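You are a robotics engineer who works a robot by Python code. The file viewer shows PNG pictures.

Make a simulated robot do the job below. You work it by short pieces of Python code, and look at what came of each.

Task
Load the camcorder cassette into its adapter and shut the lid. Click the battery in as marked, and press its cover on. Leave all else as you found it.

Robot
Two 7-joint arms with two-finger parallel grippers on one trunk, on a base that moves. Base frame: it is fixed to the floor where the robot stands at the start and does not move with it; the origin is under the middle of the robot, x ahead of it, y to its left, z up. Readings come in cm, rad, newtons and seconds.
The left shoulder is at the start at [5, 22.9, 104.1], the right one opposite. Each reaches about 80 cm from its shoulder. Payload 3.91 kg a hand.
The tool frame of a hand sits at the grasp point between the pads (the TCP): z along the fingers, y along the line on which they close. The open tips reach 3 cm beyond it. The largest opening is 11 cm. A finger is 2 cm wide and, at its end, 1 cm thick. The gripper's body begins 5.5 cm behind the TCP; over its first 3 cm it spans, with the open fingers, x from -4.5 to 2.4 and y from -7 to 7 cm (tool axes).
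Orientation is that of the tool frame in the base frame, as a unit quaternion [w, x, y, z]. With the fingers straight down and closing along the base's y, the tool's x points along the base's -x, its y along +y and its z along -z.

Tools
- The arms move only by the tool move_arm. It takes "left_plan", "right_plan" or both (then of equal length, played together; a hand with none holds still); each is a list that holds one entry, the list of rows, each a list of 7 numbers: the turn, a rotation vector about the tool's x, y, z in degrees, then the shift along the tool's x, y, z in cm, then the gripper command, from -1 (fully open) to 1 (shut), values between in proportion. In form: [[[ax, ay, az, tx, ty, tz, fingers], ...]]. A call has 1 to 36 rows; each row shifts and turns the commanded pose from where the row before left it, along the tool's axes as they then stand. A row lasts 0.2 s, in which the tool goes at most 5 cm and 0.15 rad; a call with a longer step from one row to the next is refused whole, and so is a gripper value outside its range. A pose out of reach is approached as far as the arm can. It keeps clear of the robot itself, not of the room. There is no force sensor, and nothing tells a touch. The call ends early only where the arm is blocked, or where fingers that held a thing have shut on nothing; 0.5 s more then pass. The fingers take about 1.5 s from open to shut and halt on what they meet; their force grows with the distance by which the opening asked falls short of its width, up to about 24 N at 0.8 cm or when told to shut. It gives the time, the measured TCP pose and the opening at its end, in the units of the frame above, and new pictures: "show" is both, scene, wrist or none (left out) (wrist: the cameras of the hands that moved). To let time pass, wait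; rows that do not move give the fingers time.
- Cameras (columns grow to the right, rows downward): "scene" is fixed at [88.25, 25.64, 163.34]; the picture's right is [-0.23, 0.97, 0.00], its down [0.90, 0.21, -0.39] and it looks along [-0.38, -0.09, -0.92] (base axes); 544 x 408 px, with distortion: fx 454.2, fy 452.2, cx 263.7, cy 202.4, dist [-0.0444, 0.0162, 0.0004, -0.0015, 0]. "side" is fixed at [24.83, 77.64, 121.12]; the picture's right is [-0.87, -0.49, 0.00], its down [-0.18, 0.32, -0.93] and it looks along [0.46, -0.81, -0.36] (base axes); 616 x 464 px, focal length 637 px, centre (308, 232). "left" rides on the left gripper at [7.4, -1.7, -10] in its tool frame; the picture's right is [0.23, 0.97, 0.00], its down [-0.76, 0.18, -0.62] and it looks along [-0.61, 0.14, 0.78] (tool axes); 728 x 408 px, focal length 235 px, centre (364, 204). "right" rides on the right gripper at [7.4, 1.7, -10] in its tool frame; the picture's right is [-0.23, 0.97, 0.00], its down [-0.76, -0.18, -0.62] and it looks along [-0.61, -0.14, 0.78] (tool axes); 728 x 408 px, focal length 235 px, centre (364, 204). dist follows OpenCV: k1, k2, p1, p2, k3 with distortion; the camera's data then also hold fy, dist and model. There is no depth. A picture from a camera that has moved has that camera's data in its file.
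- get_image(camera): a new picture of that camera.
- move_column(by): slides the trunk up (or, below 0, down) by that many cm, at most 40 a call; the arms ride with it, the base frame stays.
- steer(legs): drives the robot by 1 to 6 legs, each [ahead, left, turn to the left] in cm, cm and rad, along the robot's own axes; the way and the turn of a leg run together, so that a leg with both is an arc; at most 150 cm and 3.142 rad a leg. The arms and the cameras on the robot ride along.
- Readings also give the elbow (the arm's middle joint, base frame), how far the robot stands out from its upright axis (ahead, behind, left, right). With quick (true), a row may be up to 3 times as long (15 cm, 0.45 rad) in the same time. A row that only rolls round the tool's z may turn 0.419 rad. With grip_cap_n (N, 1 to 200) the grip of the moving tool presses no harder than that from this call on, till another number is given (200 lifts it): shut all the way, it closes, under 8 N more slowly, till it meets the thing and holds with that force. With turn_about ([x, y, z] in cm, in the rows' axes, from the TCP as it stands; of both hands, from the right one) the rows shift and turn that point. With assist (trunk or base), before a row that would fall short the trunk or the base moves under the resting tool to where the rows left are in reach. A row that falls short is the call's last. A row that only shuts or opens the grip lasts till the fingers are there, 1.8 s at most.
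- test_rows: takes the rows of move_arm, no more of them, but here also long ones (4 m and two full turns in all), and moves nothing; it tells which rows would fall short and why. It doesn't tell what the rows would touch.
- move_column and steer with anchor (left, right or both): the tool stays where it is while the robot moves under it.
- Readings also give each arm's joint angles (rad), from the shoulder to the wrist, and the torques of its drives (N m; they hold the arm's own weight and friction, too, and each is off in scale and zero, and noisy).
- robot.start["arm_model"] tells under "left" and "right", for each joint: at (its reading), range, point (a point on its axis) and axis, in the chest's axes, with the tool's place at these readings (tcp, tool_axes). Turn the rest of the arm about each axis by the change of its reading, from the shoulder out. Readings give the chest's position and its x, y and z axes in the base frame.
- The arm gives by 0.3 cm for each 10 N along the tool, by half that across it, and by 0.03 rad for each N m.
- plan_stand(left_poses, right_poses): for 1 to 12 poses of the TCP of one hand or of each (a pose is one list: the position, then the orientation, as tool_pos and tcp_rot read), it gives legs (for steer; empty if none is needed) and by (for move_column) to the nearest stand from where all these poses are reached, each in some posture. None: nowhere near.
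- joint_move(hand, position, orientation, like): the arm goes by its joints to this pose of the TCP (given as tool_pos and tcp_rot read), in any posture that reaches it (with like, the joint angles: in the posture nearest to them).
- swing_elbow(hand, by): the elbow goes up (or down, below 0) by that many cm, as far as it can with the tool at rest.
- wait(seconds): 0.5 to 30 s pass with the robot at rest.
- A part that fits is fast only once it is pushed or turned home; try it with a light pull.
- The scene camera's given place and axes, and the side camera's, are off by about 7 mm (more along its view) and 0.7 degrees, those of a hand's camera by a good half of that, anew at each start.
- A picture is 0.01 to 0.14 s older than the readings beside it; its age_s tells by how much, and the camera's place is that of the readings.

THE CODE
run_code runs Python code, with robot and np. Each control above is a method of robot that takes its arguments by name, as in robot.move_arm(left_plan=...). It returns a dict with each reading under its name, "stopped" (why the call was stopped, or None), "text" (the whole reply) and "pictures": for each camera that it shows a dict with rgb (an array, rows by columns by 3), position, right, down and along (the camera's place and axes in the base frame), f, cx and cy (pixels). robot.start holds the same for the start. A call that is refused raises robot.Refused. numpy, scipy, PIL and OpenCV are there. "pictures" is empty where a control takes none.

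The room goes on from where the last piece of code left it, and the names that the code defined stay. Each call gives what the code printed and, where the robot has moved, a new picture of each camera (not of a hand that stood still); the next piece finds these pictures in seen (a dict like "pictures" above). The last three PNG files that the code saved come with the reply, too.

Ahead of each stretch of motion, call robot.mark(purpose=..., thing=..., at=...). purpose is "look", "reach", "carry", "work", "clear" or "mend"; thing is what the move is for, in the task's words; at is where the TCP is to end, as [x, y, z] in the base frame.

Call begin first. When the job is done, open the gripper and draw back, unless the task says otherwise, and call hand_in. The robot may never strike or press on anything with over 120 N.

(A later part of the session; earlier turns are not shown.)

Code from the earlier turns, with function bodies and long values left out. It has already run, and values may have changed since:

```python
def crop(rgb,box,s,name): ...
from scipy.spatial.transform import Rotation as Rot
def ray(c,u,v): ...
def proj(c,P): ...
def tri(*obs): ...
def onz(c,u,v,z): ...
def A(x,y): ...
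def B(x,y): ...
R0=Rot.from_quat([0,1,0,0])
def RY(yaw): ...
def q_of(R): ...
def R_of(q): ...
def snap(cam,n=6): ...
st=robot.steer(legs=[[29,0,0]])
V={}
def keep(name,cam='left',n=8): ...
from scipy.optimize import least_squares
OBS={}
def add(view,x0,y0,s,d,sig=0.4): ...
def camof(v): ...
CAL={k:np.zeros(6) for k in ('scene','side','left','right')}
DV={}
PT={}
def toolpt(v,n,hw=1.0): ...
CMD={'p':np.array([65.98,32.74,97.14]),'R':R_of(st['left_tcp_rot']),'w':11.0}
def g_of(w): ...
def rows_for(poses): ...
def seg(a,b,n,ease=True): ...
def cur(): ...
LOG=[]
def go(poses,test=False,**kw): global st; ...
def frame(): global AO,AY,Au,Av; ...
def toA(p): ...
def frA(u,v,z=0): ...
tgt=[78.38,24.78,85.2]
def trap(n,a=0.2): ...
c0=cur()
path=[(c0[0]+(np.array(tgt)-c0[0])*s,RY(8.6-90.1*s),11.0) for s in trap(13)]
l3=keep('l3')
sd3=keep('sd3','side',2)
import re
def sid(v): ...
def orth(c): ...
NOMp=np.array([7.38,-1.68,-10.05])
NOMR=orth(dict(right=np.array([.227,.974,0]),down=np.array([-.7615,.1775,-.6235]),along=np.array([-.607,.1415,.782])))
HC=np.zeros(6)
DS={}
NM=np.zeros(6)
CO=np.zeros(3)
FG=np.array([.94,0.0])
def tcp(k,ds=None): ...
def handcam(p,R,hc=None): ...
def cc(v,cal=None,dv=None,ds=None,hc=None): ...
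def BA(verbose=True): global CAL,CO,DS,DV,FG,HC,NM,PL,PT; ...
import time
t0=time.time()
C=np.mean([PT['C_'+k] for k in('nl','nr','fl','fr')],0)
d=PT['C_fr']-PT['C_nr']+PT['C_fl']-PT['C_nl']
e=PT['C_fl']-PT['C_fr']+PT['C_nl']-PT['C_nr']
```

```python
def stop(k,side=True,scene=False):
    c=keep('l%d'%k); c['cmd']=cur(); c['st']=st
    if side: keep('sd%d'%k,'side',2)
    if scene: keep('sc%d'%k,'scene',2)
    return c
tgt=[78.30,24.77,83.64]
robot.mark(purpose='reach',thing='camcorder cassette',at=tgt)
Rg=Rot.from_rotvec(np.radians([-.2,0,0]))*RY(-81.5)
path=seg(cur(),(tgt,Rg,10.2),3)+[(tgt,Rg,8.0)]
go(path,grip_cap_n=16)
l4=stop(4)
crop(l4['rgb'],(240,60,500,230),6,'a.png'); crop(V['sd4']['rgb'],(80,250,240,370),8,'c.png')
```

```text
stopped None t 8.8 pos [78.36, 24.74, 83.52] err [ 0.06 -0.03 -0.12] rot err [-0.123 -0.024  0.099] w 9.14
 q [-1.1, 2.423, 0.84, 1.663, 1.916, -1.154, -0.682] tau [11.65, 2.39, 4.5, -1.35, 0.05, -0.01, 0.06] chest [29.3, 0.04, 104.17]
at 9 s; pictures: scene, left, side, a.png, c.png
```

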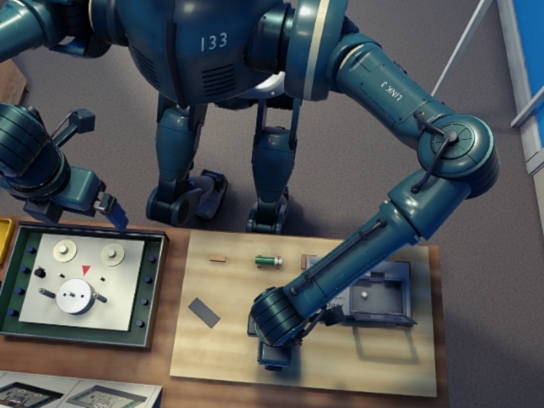

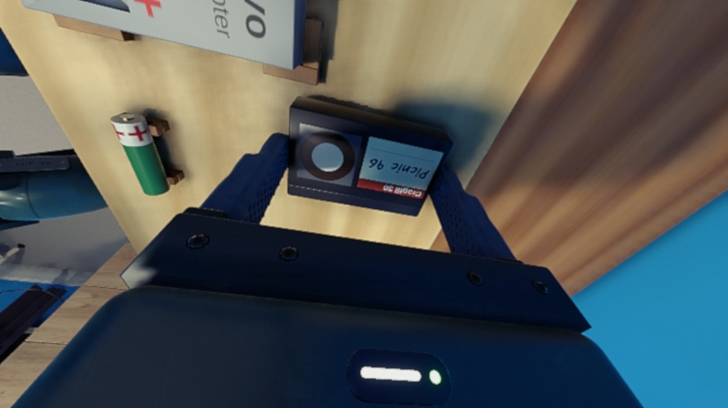

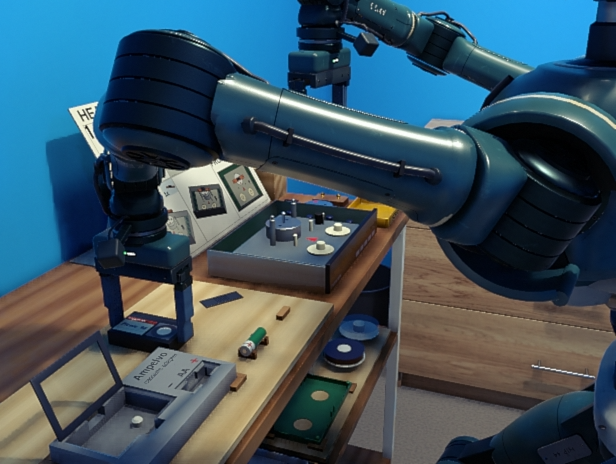

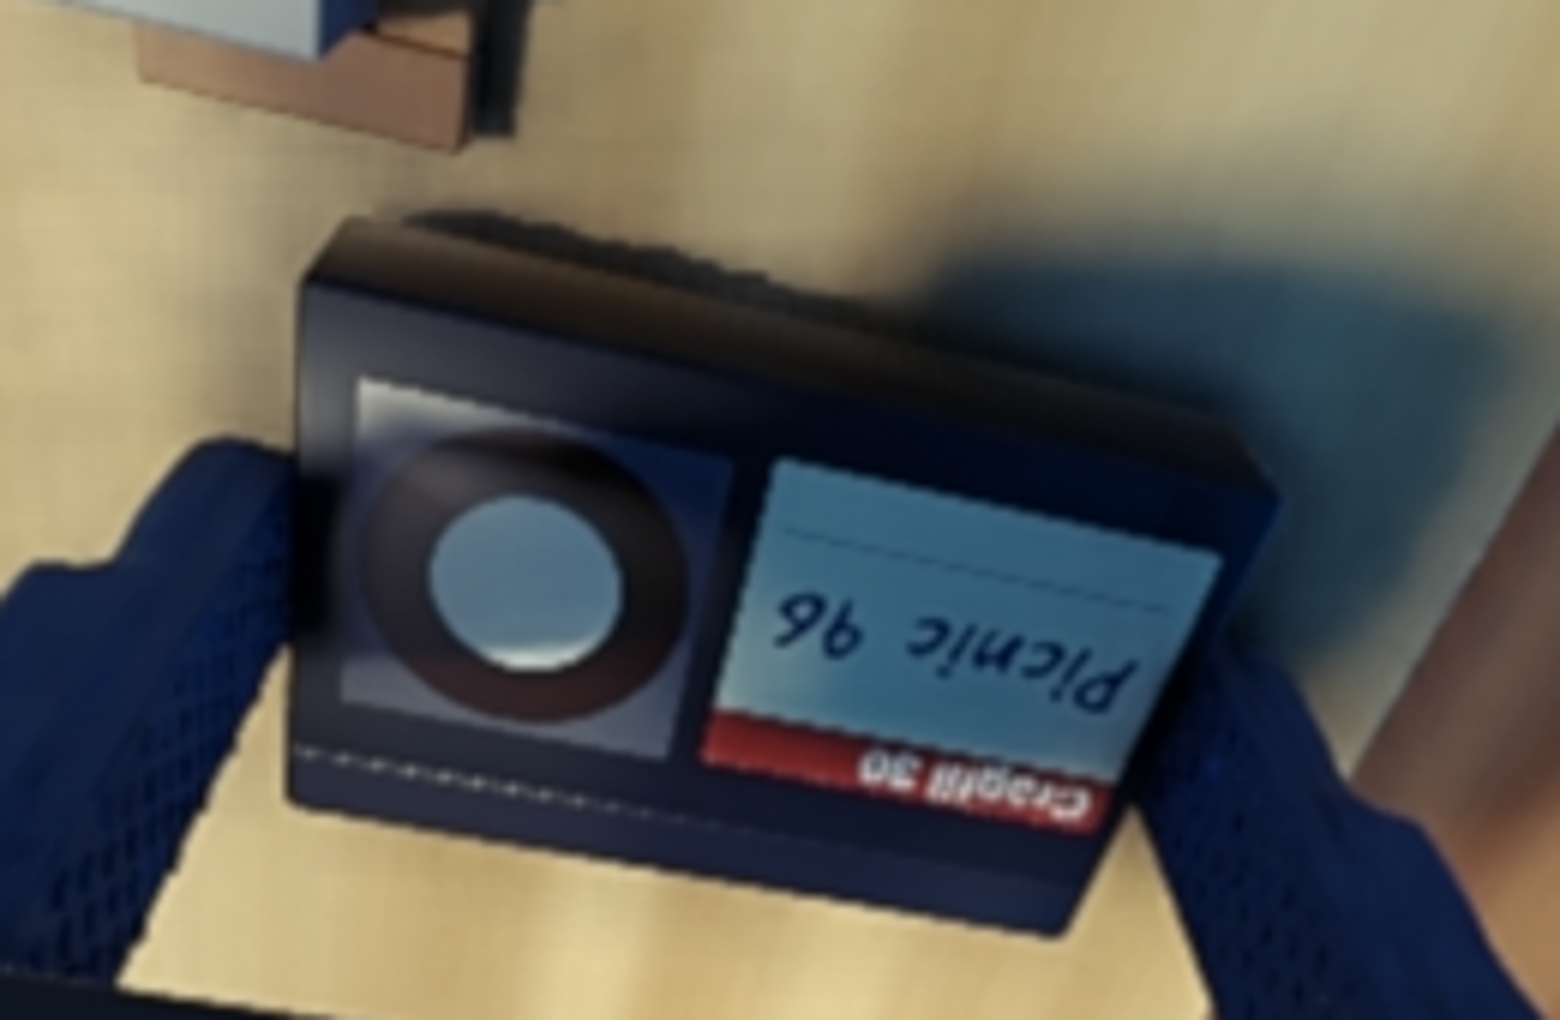

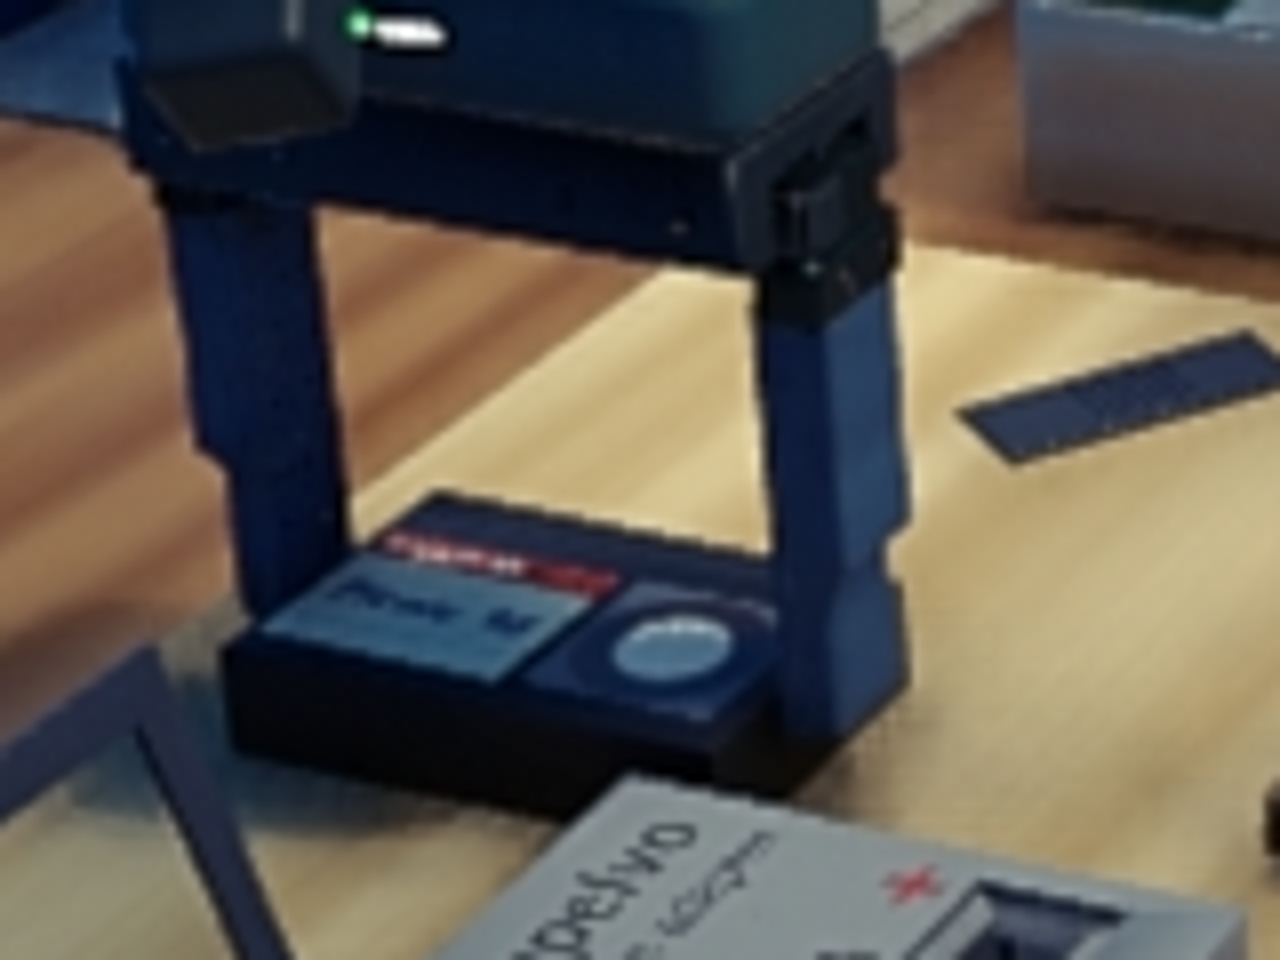

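```python
add('l4',240,60,6,dict(C_nl=(300,279),C_fl=(1286,495),C_nr=(285,802),C_fr=(1062,943),C_l1=(698,760),C_l2=(778,457),C_l3=(1223,557),C_reel=(525,586),A_fr=(317,61)))
def ss(t,a,b): x=np.clip((t-a)/(b-a),0,1); return 0.5-0.5*np.cos(np.pi*x)
def lin(t,a,b,k=.25):
    x=np.clip((t-a)/(b-a),0,1); vm=1/(1-k)
    return vm*x*x/(2*k) if x<k else (1-vm*(1-x)**2/(2*k) if x>1-k else vm*(x-k/2))
a0=toA(CMD['p']); a1=np.array([1.15,3.6,87.7-AO[2]]); n=18; path=[]
lidpts=np.array([[4.45+h*.368,v,h] for h in np.linspace(0,6.3,14) for v in np.linspace(-1.45,8.6,21)])
for i in range(1,n+1):
    t=i/n; a=a0+(a1-a0)*[ss(t,.12,.8),ss(t,.25,1),ss(t,0,.25)]; yaw=-81.5+(AY-90+81.5)*lin(t,.1,.88,.2)
    R=Rot.from_rotvec(np.radians([-.2*(1-t),0,0]))*RY(yaw); p=frA(*a); path.append((p,R,8.0))
    L=R.inv().apply(np.array([frA(*q) for q in lidpts])-p)
    dc=np.linalg.norm(np.maximum(np.abs(L-[0,0,3.45])-[2.95,4.6,1.05],0),axis=1).min(); df=np.linalg.norm(np.maximum(np.abs(L-[0,0,-1.5])-[1.1,6.4,4.5],0),axis=1).min()
    print(a,round(yaw,1),round(dc,2),round(df,2))
print(np.abs(np.array(rows_for(path))).max(0))
go(path,test=True)
```

```text
[  9.364 -13.959   2.472] -81.5 9.51 11.35
[  9.364 -13.959   3.675] -81.4 9.51 11.36
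[  9.269 -13.959   5.042] -79.4 9.65 11.46
[  8.915 -13.959   5.935] -74.5 9.83 11.57
[  8.32  -13.9     6.057] -67.0 9.71 11.36
[  7.526 -13.43    6.057] -58.9 8.74 10.3
[  6.582 -12.515   6.057] -50.8 6.95 8.4
[  5.552 -11.205   6.057] -42.8 4.84 5.86
[ 4.502 -9.57   6.057] -34.7 2.77 3.07
[ 3.502 -7.698  6.057] -26.6 1.34 0.42
[ 2.617 -5.69   6.057] -18.5 0.28 0.0
[ 1.905 -3.655  6.057] -10.4 0.0 0.45
[ 1.412 -1.702  6.057] -2.4 0.0 1.7
[1.172 0.063 6.057] 4.4 0.52 2.61
[1.15  1.546 6.057] 8.2 0.81 3.02
[1.15  2.666 6.057] 9.2 0.89 3.12
[1.15  3.363 6.057] 9.2 0.89 3.12
[1.15  3.6   6.057] 9.2 0.89 3.12
[0.011 0.011 8.079 2.019 1.681 1.367 0.455]
every row is in reach
at 9 s; pictures: scene, side
```

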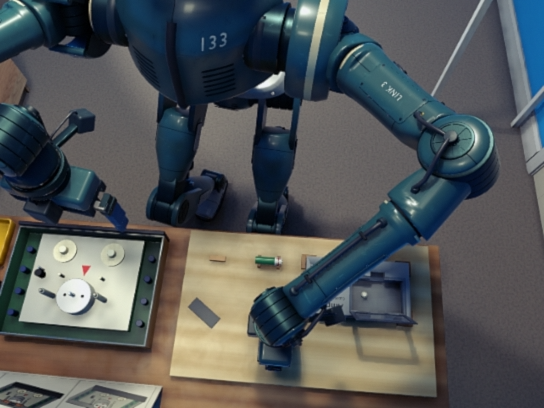

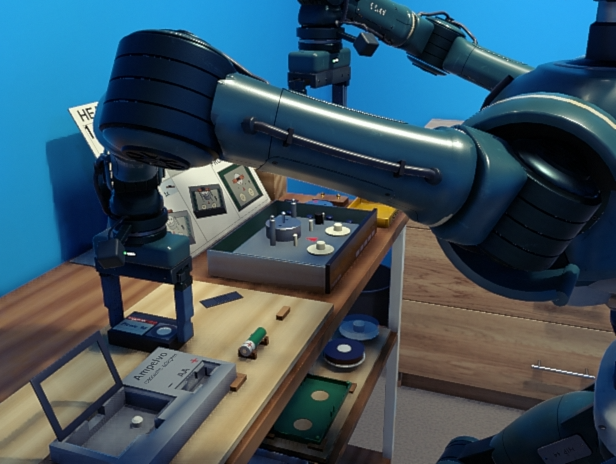

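```python
path=[];mins=[]
a1=np.array([1.0,3.6,87.7-AO[2]])
for i in range(1,n+1):
    t=i/n; a=a0+(a1-a0)*[ss(t,.08,.62),ss(t,.33,1),ss(t,0,.25)]; a[0]-=1.3*ss(t,.3,.62)*(1-ss(t,.7,1)); a[2]+=.7*ss(t,0,.3)*(1-ss(t,.7,1)); yaw=-81.5+(AY-90+81.5)*lin(t,.05,.83,.2)
    R=Rot.from_rotvec(np.radians([-.2*(1-t),0,0]))*RY(yaw); p=frA(*a); path.append((p,R,8.0))
    L=R.inv().apply(np.array([frA(*q) for q in lidpts])-p)
    dc=np.linalg.norm(np.maximum(np.abs(L-[0,0,3.45])-[2.95,4.6,1.05],0),axis=1).min(); df=np.linalg.norm(np.maximum(np.abs(L-[0,0,-1.5])-[1.1,6.4,4.5],0),axis=1).min()
    mins.append(min(dc,df))
print(np.array(mins))
assert min(mins)>0.95
robot.mark(purpose='carry',thing='camcorder cassette',at=frA(1.2,3.6,3.1).round(1).tolist())
go(path)
l5=stop(5,scene=True)
crop(l5['rgb'],(240,50,500,230),6,'a.png'); crop(l5['rgb'],(100,0,310,180),7,'b.png'); crop(V['sd5']['rgb'],(20,320,220,464),7,'c.png')
```

```text
[9.516 9.64  9.82  9.673 8.957 7.945 7.052 5.958 4.426 3.354 2.697 1.637
 2.059 2.148 1.87  1.462 1.153 1.039]
stopped None t 13.2 pos [67.18, 40.81, 87.74] err [-0.046  0.051  0.04 ] rot err [ 0.096  0.238 -0.177] w 9.14
 q [-0.471, 1.843, 0.401, 1.948, 1.766, -1.41, 0.635] tau [6.67, 12.36, 5.16, -0.77, 0.12, -0.01, 0.09] chest [29.45, 0.1, 104.01]
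at 13 s; pictures: scene, left, side, a.png, b.png, c.png
```

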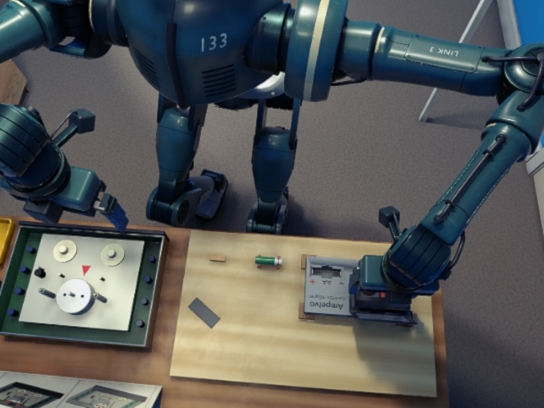

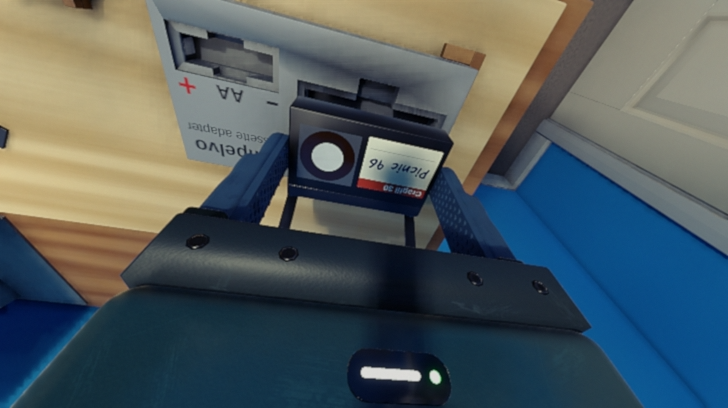

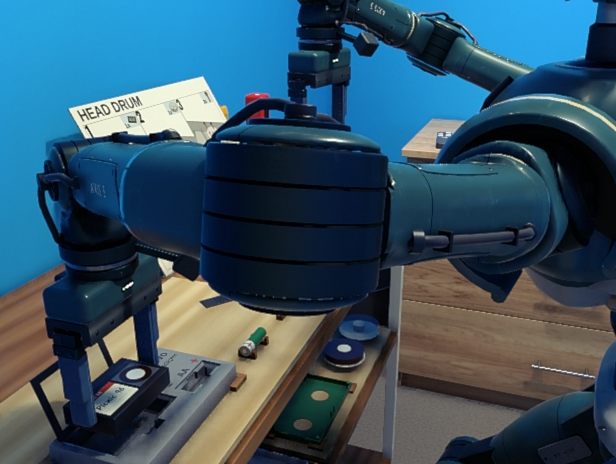

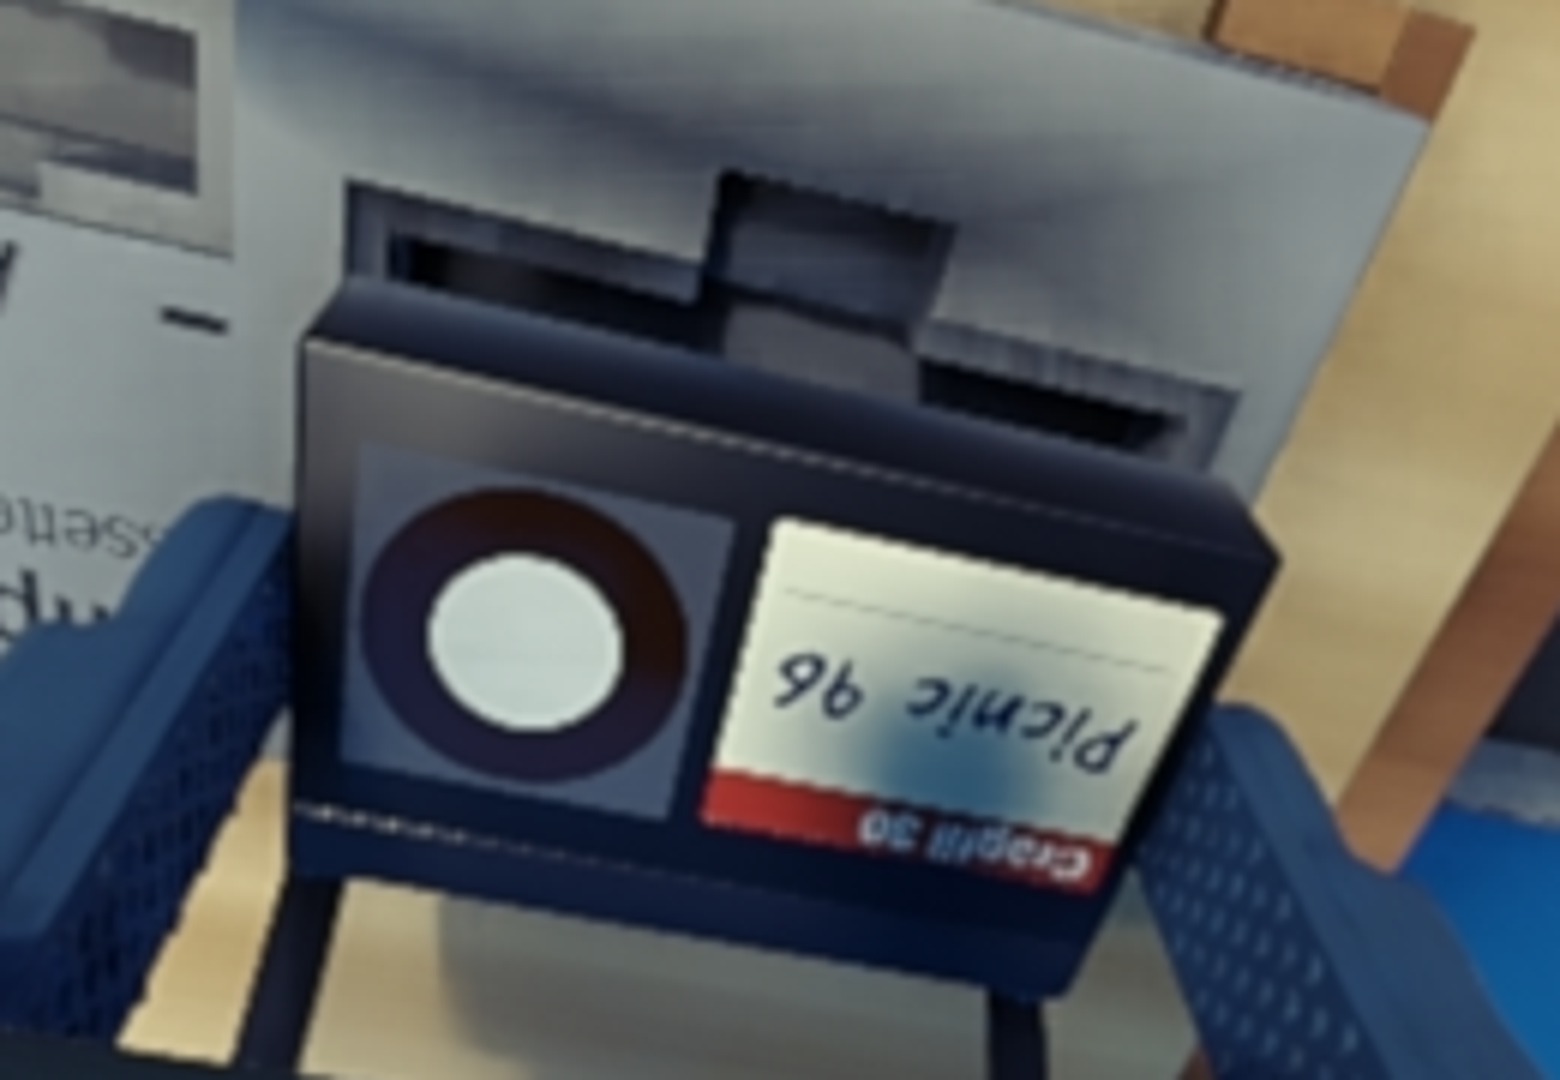

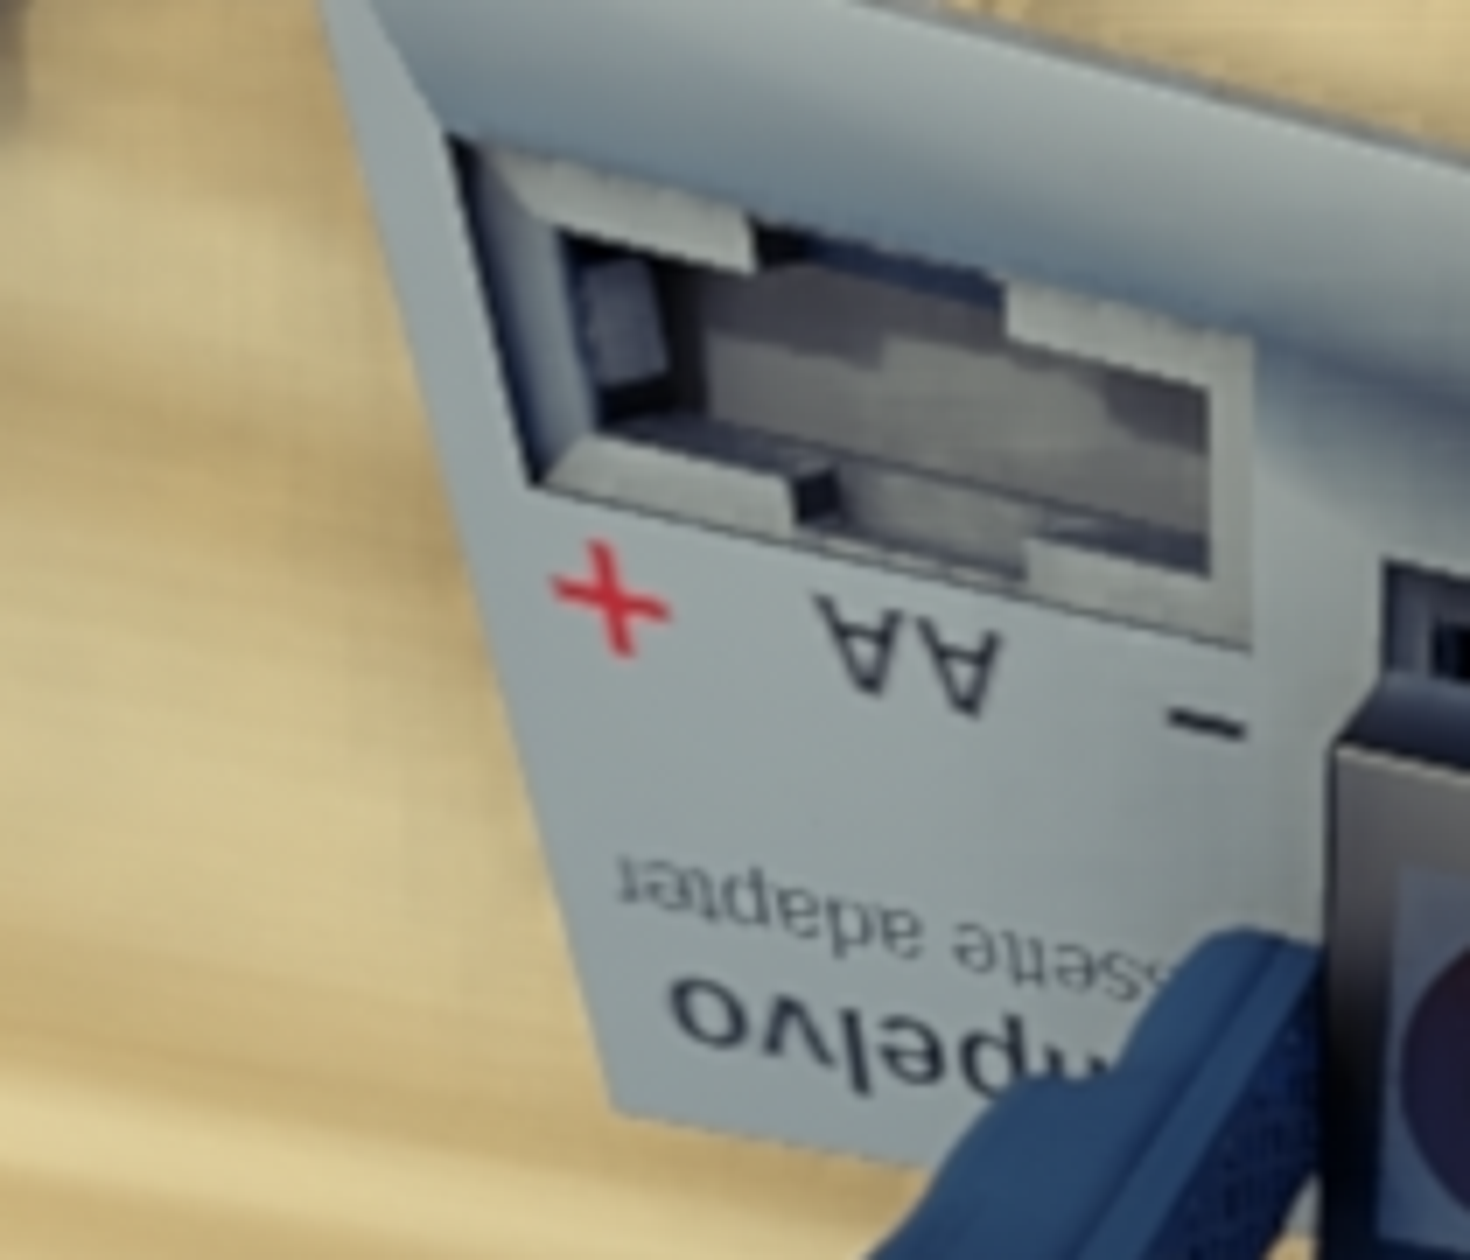

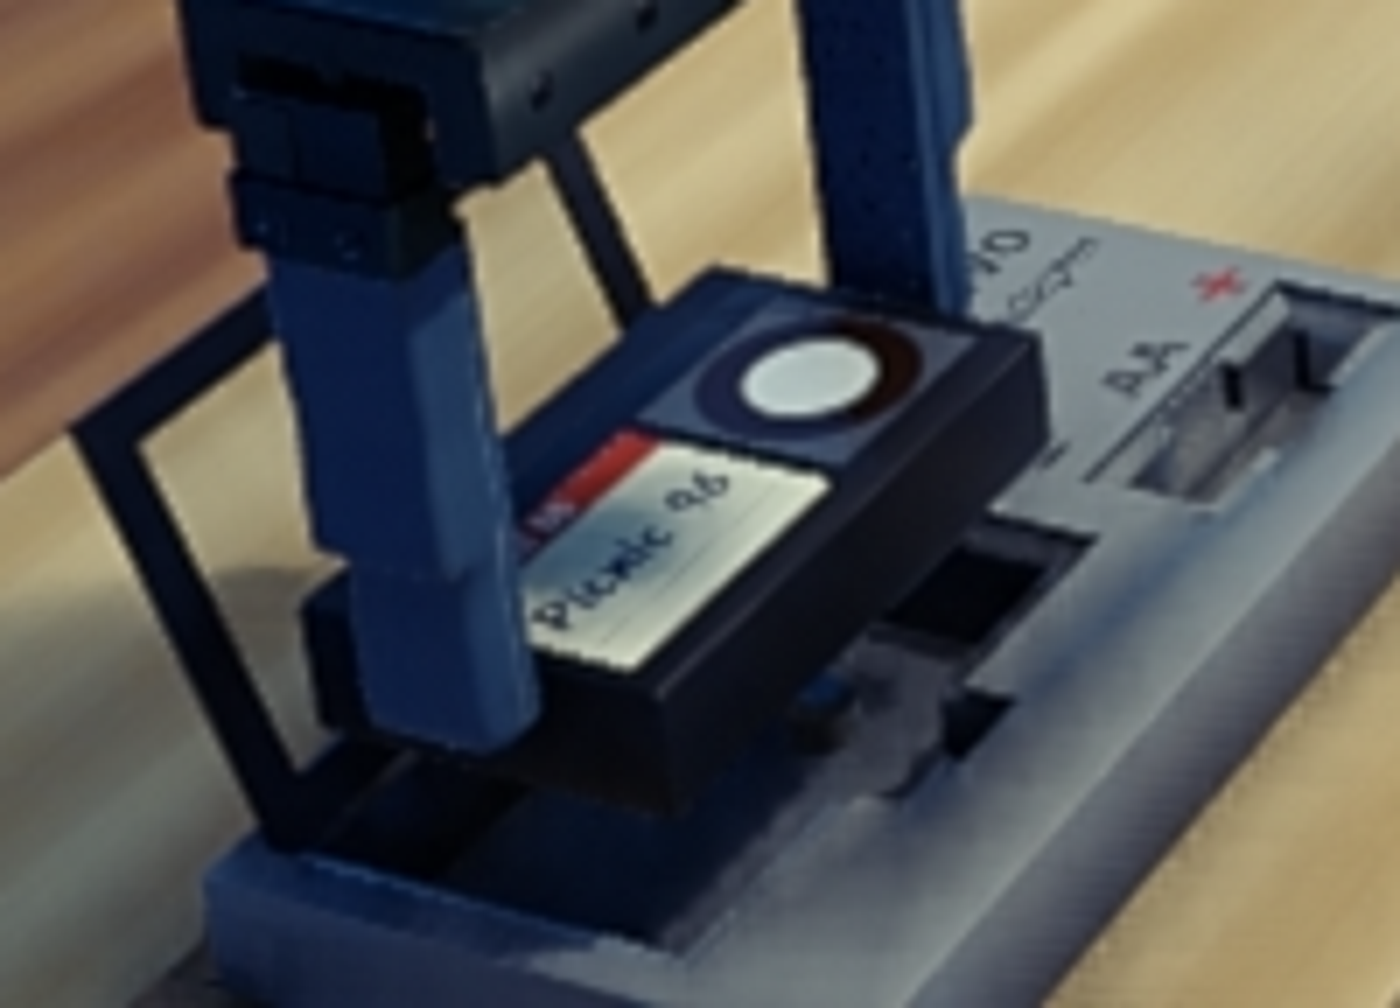

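```python
add('l5',240,50,6,dict(A_bay_nr=(344,178),A_bay_nl=(1245,392),A_n1=(720,168),A_n2=(957,225),A_nl=(1432,123),I_nr=(390,228),I_nl=(1190,422)))
add('l5',100,0,7,dict(A_b_nr=(442,130),A_b_nl=(1255,338),A_b_fr=(528,489),A_b_fl=(1253,654),A_plus=(611,598),A_minus=(1207,723),A_fr=(615,1110),J_nr=(557,229),J_nl=(1211,389),J_fr=(597,432),J_fl=(1211,577),J_n1=(757,275),J_n2=(1006,337),J_f1=(786,477),J_f2=(1028,538)))
add('l1',300,40,7,dict(I_nr=(653,456),I_nl=(1243,494),J_nr=(177,319),J_nl=(532,344),J_fr=(179,427),J_fl=(521,449)))
add('sd0',40,370,10,dict(I_nr=(1297,310,.7),I_fr=(848,206,.7)))
add('sd0',120,335,10,dict(J_fl=(608,549,.6),J_f1=(773,375,.6)))
add('l1',300,40,7,dict(I_fr=(607,807,.7),I_fl=(1118,838,.7)))
add('sd0',40,370,10,dict(I_fl=(250,718,.9)))
BA()
def intool(k,P): p,R=tcp(k); return R.inv().apply(np.array(P)-p)
for n in ('C_nl','C_fl','C_nr','C_fr','C_reel'): print(n,intool('4',PT[n]))
print(toA(tcp('5')[0]))
```

```text
l1 rms 0.31 [('w1', [0.3, -1.0]), ('I_fl', [-1.1, -0.4])]
l2 rms 0.34 [('C_nr', [0.7, -0.9])]
l3 rms 0.35 [('A_plus', [1.3, -0.7])]
l4 rms 0.22 []
l5 rms 0.16 []
r0 rms 0.29 []
r1 rms 0.23 []
sc0 rms 0.21 []
sd0 rms 0.52 [('I_nr', [1.2, 2.0]), ('I_fl', [0.1, 2.7])]
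sd1 rms 0.33 []
sd2 rms 0.25 []
sd3 rms 0.23 []
HC [-0.201 -0.05   0.005 -0.276  0.001  0.513] [0.037 0.03  0.042 0.128 0.097 0.07 ] CO [ 0.003  0.017 -0.023] FG [0.944 0.065]
{'A': (81.618, 0.044), 'B': (79.083, 0.083), 'C': (81.119, 0.044), 'I': (80.907, 0.111), 'J': (81.189, 0.068), 'K': (79.249, 0.059)}
2 [78.257 24.84  87.515] [ 0.205 -0.111  8.387] (array([-0.073,  0.06 ,  0.015]), array([ 0.212, -0.095, -0.213]))
3 [78.389 24.804 85.123] [  0.121   0.269 -81.39 ] (array([ 0.009,  0.024, -0.077]), array([0.245, 0.115, 0.11 ]))
4 [78.31  24.812 83.499] [ -0.308  -0.207 -81.353] (array([ 0.01 ,  0.042, -0.141]), array([-0.138,  0.04 ,  0.147]))
5 [67.297 40.729 87.755] [0.136 0.174 9.067] (array([ 0.072, -0.03 ,  0.055]), array([ 0.121,  0.184, -0.171]))
AO [66.797 37.08  81.611] 99.20075211695546
A_b_fl [66.075 34.385 81.618] [-1.145 -2.545  0.007]
A_b_fr [67.039 28.415 81.618] [-1.147 -8.592  0.008]
A_b_nl [63.633 34.015 81.616] [-3.614 -2.52   0.005]
A_b_nr [64.584 28.032 81.62 ] [-3.632 -8.578  0.01 ]
A_bay_nl [63.27  45.217 81.619] [-2.181  8.597  0.009]
A_bay_nr [64.867 35.329 81.622] [-2.185 -1.42   0.011]
A_fl [70.323 47.073 81.611] [ 5.078  9.301 -0.   ]
A_fr [73.325 28.702 81.603] [ 5.104 -9.314 -0.008]
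A_minus [66.842 34.095 81.626] [-0.433 -2.954  0.015]
A_n0 [64.193 39.002 81.617] [-2.264  2.314  0.006]
A_n1 [63.354 38.879 81.619] [-3.111  2.327  0.008]
A_n2 [62.931 41.405 81.615] [-3.125  4.888  0.005]
A_nl [60.294 45.435 81.615] [-5.084  9.288  0.005]
A_nr [63.249 27.11  81.614] [-5.097 -9.274  0.003]
A_plus [67.711 29.013 81.63 ] [-0.388 -8.11   0.019]
B_fl [81.852 53.536 79.082] [17.492 13.838 -2.528]
B_fr [89.073  8.384 79.083] [ 17.4   -31.889  -2.527]
B_nl [55.288 49.234 79.082] [-9.419 13.838 -2.528]
B_nr [62.673  4.143 79.083] [ -9.338 -31.853  -2.528]
C_fl [82.33  28.3   81.112] [ 13.929 -11.151  -0.499]
C_fr [83.159 22.598 81.115] [ 13.836 -16.912  -0.496]
C_l1 [78.254 23.492 81.119] [  9.137 -15.245  -0.491]
C_l2 [77.757 26.94  81.116] [  9.197 -11.761  -0.495]
C_l3 [82.15  27.572 81.13 ] [ 13.635 -11.841  -0.481]
C_nl [73.408 26.924 81.116] [  4.902 -11.082  -0.494]
C_nr [74.267 21.303 81.119] [  4.85  -16.769  -0.492]
C_reel [75.975 24.823 81.126] [  7.1   -13.567  -0.484]
I_fl [69.849 45.765 80.932] [ 4.401  8.086 -0.679]
I_fr [71.136 36.697 81.043] [ 4.222 -1.071 -0.567]
I_nl [64.187 45.675 79.761] [-1.203  8.902 -1.849]
I_nr [65.372 35.802 80.959] [-1.611 -1.034 -0.651]
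J_f1 [66.282 30.259 81.19 ] [-1.599 -6.651 -0.421]
J_f2 [65.997 32.272 81.188] [-1.559 -4.618 -0.423]
J_fl [65.707 33.841 81.193] [-1.595 -3.023 -0.418]
J_fr [66.512 28.753 81.19 ] [-1.614 -8.175 -0.421]
J_n1 [64.796 30.041 81.188] [-3.102 -6.628 -0.423]
J_n2 [64.485 31.975 81.188] [-3.099 -4.67  -0.423]
J_nl [64.23  33.632 81.189] [-3.086 -2.993 -0.422]
J_nr [65.056 28.549 81.189] [-3.083 -8.143 -0.421]
K_1 [74.899  9.057 79.247] [  3.516 -28.958  -2.364]
K_2 [76.965  7.978 79.251] [  5.383 -30.353  -2.36 ]
K_3 [79.694 13.288 79.257] [  8.926 -25.548  -2.354]
K_4 [77.582 14.354 79.244] [  7.012 -24.158  -2.367]
floor_fr [70.827 37.078 79.744] [ 3.977 -0.647 -1.867]
lid_tl [72.13  46.585 87.871] [6.784 8.53  6.261]
lid_tr [73.701 36.77  87.785] [ 6.765 -1.41   6.175]
notch_fl [70.15  42.543 80.25 ] [ 4.183  4.857 -1.361]
notch_fr [70.565 40.041 80.292] [ 4.193  2.32  -1.319]
spin [67.419 38.677 80.137] [ 0.868  1.477 -1.474]
w1 [71.495 37.279 82.219] [ 4.669 -0.555  0.609]
w2 [73.265 37.528 87.047] [ 6.456 -0.592  5.436]
w3 [70.305 45.488 82.175] [4.806 7.739 0.564]
C_nl [ 2.839 -4.525  2.373]
C_fl [2.858 4.503 2.363]
C_nr [-2.847 -4.521  2.403]
C_fr [-2.904  4.465  2.393]
C_reel [ 0.376 -2.303  2.374]
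[1.077 3.522 6.144]
at 13 s; pictures: none, as the robot has not moved
```

```python
for k in [k for k in OBS if k[1].startswith('I_')]:
    if k[0][0]=='l': print(k,toA(onz(cc(k[0]),*OBS[k][:2],AO[2]-.42)))
    del OBS[k]
Rb=Rot.from_rotvec(np.radians([-.05,-.1,.05]))*RY(AY-90)
pa=frA(1.16,3.62,4.9); pb=frA(1.17,3.62,3.12)
robot.mark(purpose='carry',thing='camcorder cassette',at=pb.round(1).tolist())
path=seg(cur(),(pa,Rb,8.0),2,False)+seg((pa,Rb,8),(pb,Rb,8.0),5,False)
go(path)
l6=stop(6)
crop(l6['rgb'],(240,50,500,230),6,'a.png'); crop(l6['rgb'],(60,0,310,200),6,'b.png'); crop(V['sd6']['rgb'],(20,320,220,464),7,'c.png')
```

```text
('l5', 'I_nr') [-1.699 -1.007 -0.42 ]
('l5', 'I_nl') [-1.611  8.313 -0.42 ]
('l1', 'I_nr') [-1.625 -1.004 -0.42 ]
('l1', 'I_nl') [-1.612  8.16  -0.42 ]
('l1', 'I_fr') [ 4.239 -0.986 -0.42 ]
('l1', 'I_fl') [ 4.311  8.105 -0.42 ]
stopped None t 14.9 pos [67.26, 40.96, 84.78] err [-0.114  0.119  0.049] rot err [ 0.146  0.338 -0.19 ] w 9.14
 q [-0.543, 1.847, 0.377, 1.946, 1.73, -1.321, 0.639] tau [6.71, 10.37, 4.87, -0.72, 0.12, 0.03, 0.07] chest [29.44, 0.1, 104.02]
at 15 s; pictures: scene, left, side, a.png, b.png, c.png
```

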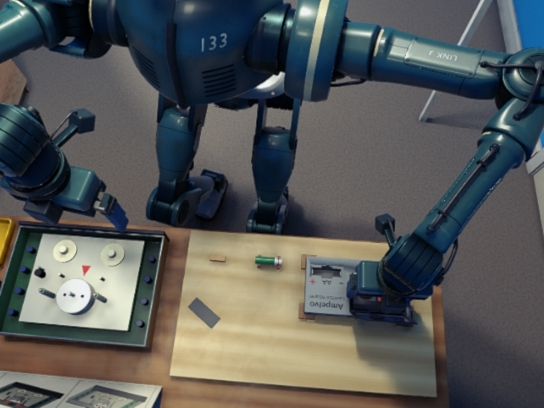

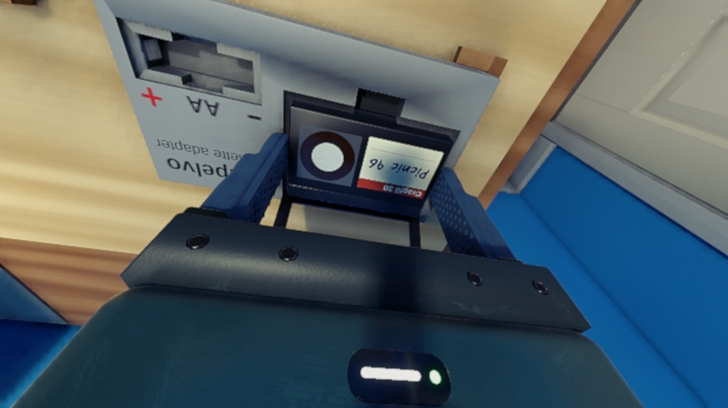

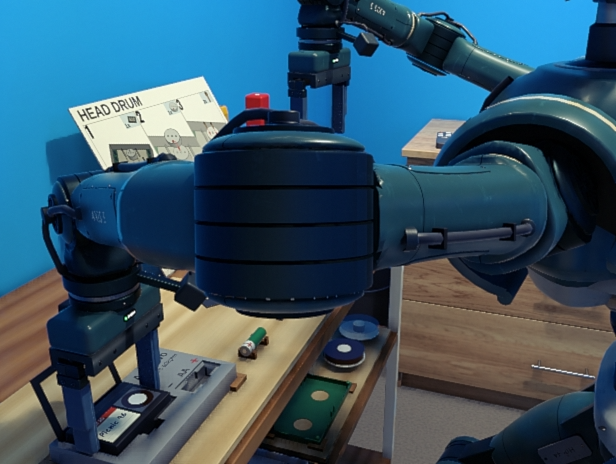

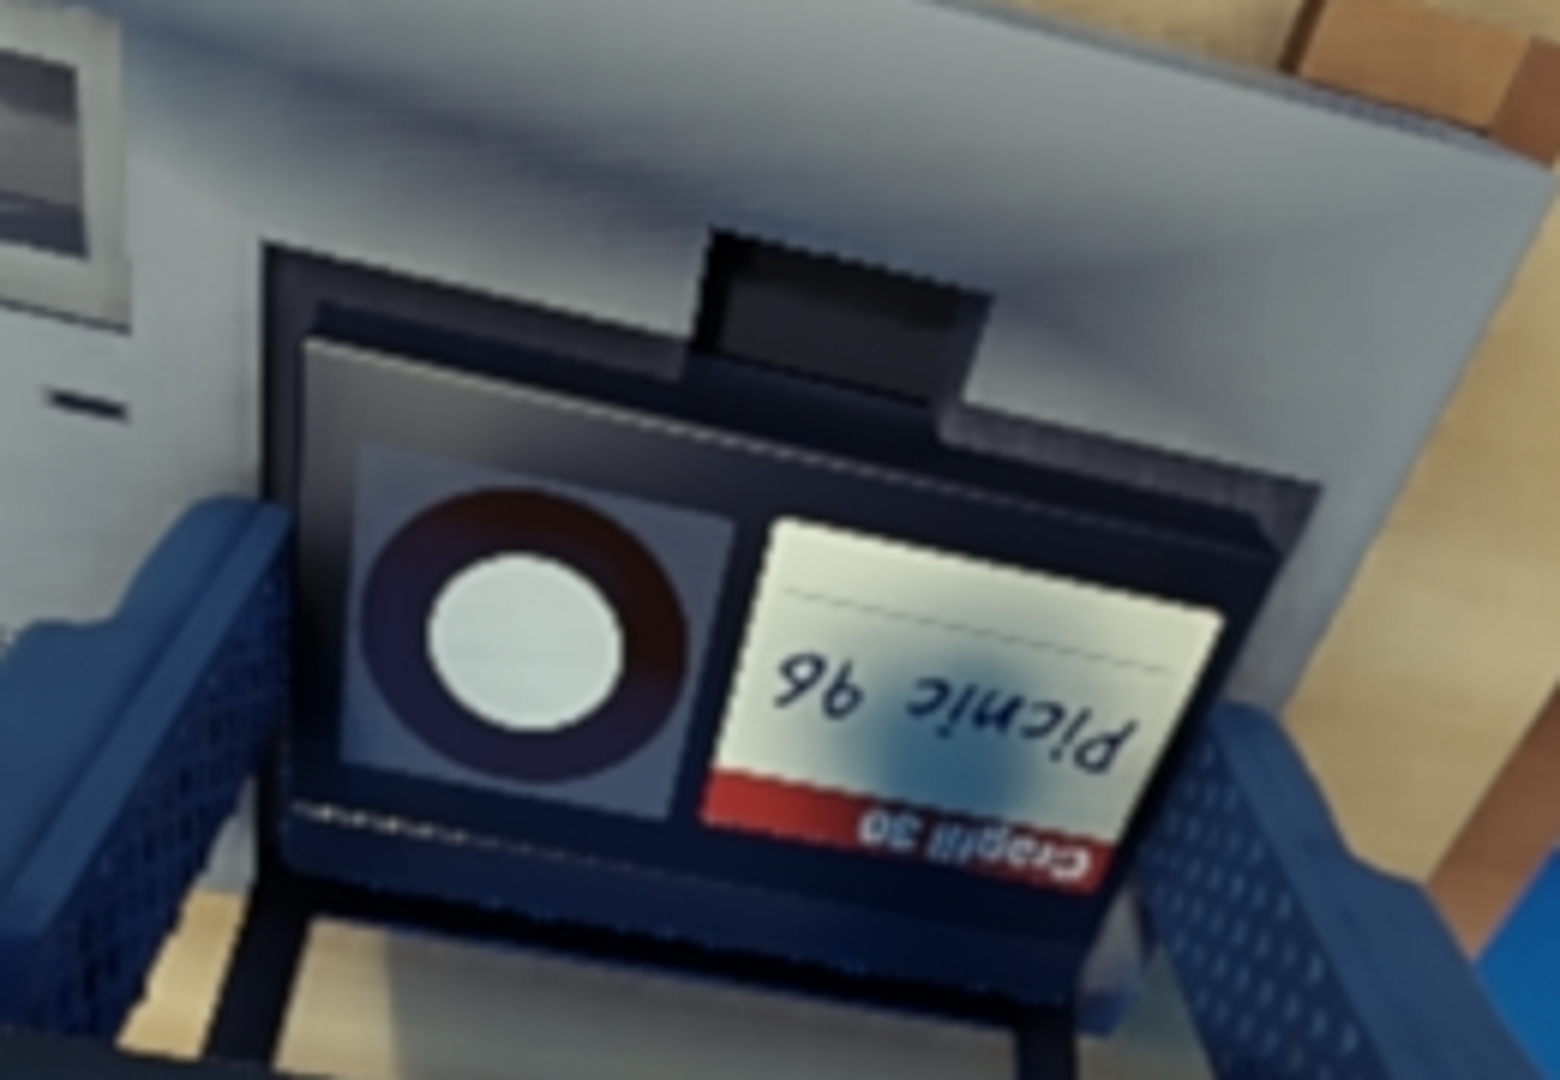

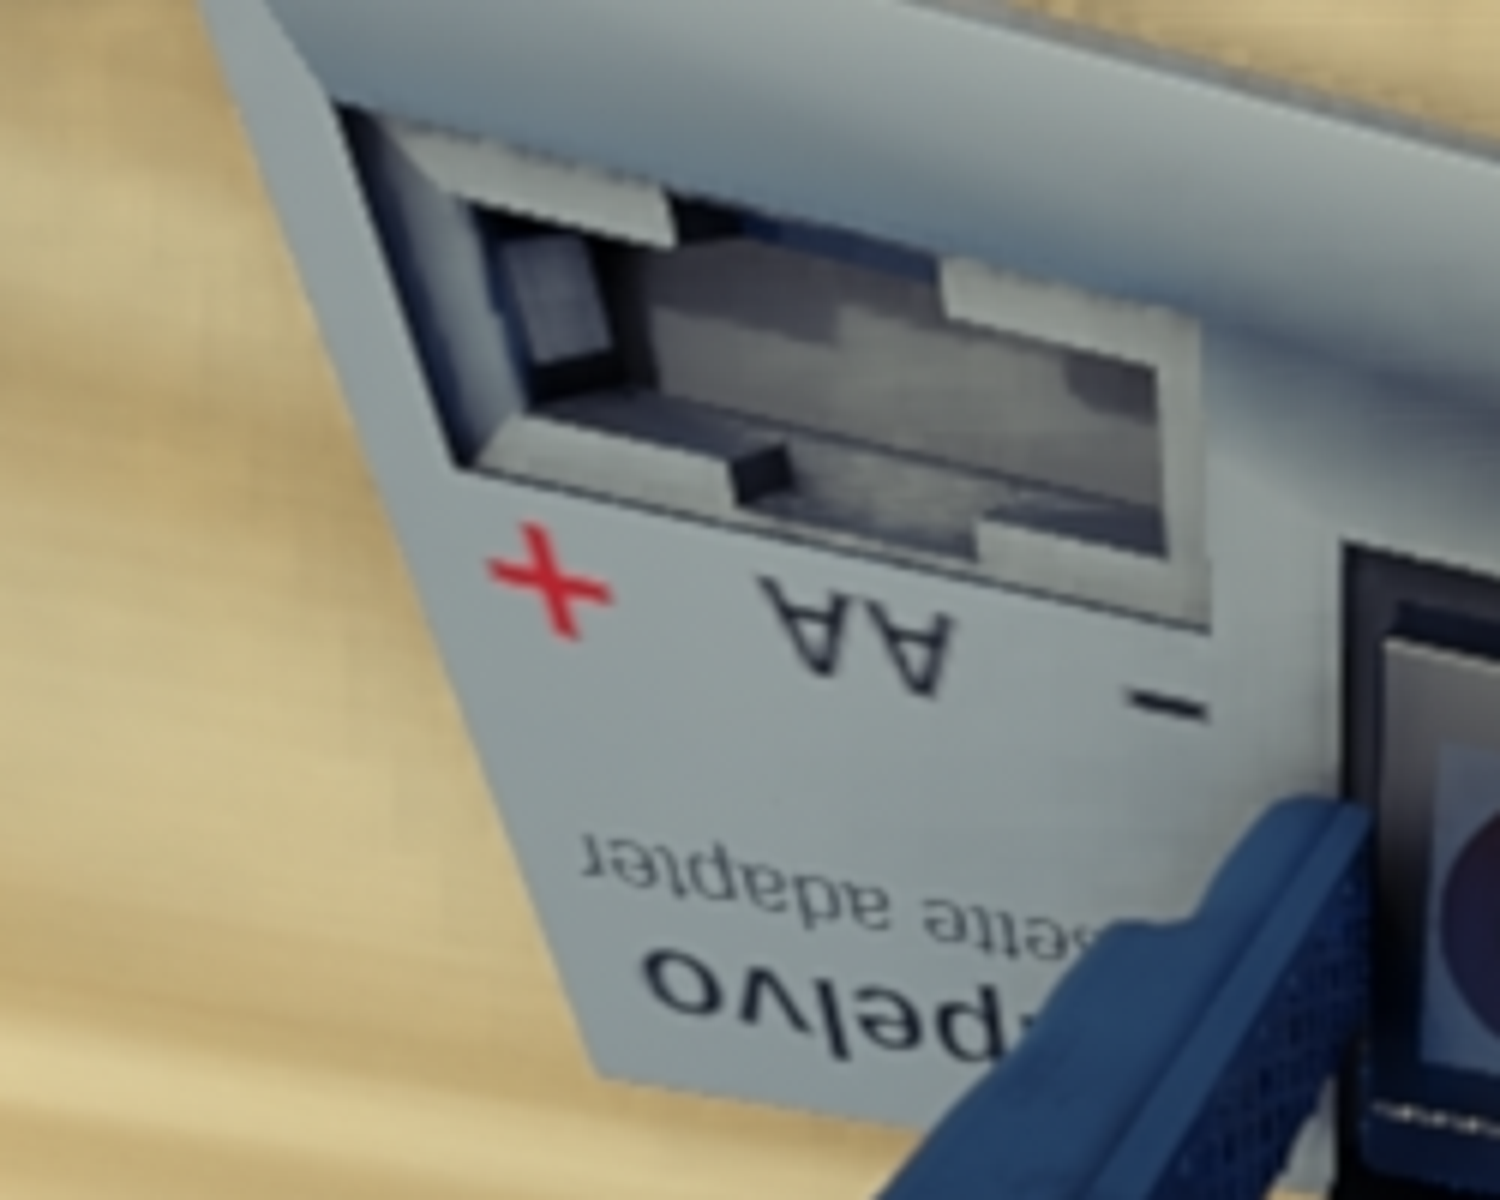

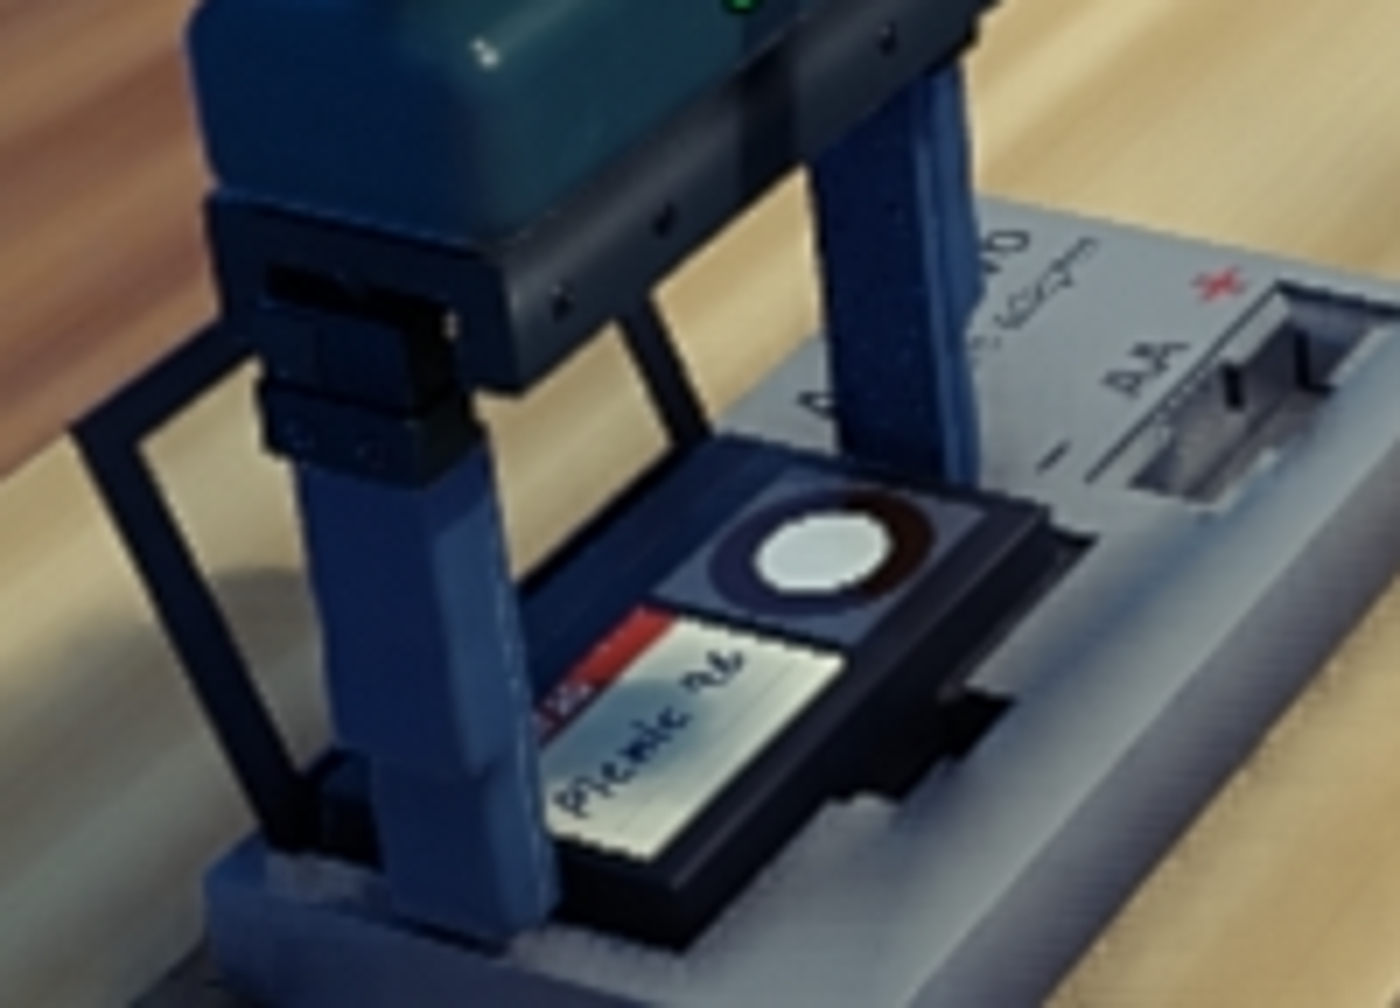

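```python
add('l6',240,50,6,dict(A_bay_nr=(260,238),A_bay_nl=(1325,488),A_n1=(709,226),A_n2=(997,297),A_nl=(1560,178,.7)))
add('l6',60,0,6,dict(A_b_nr=(329,97),A_b_nl=(1201,311),A_b_fr=(455,468),A_b_fl=(1211,636),A_plus=(551,583),A_minus=(1168,705),A_fr=(597,1075),J_nr=(463,199),J_nl=(1157,369),J_fr=(530,412),J_fl=(1169,560),J_n1=(679,251),J_n2=(944,315),J_f1=(730,461),J_f2=(978,516)))
robot.mark(purpose='clear',thing='camcorder cassette',at=frA(1.17,3.62,4.4).round(1).tolist())
go([(pb,Rb,9.8),(frA(1.17,3.62,3.6),Rb,9.8),(frA(1.17,3.62,4.4),Rb,9.8)])
l7=stop(7)
crop(l7['rgb'],(240,50,500,230),6,'a.png'); crop(V['sd7']['rgb'],(20,320,220,464),7,'c.png')
```

```text
stopped None t 16.1 pos [67.26, 40.75, 86.02] err [-0.114 -0.091  0.009] rot err [ 0.192 -0.233 -0.189] w 9.86
 q [-0.501, 1.84, 0.38, 1.955, 1.737, -1.356, 0.641] tau [7.03, 10.46, 4.48, -0.47, -0.06, -0.01, 0.05] chest [29.44, 0.1, 104.01]
at 16 s; pictures: scene, left, side, a.png, c.png
```

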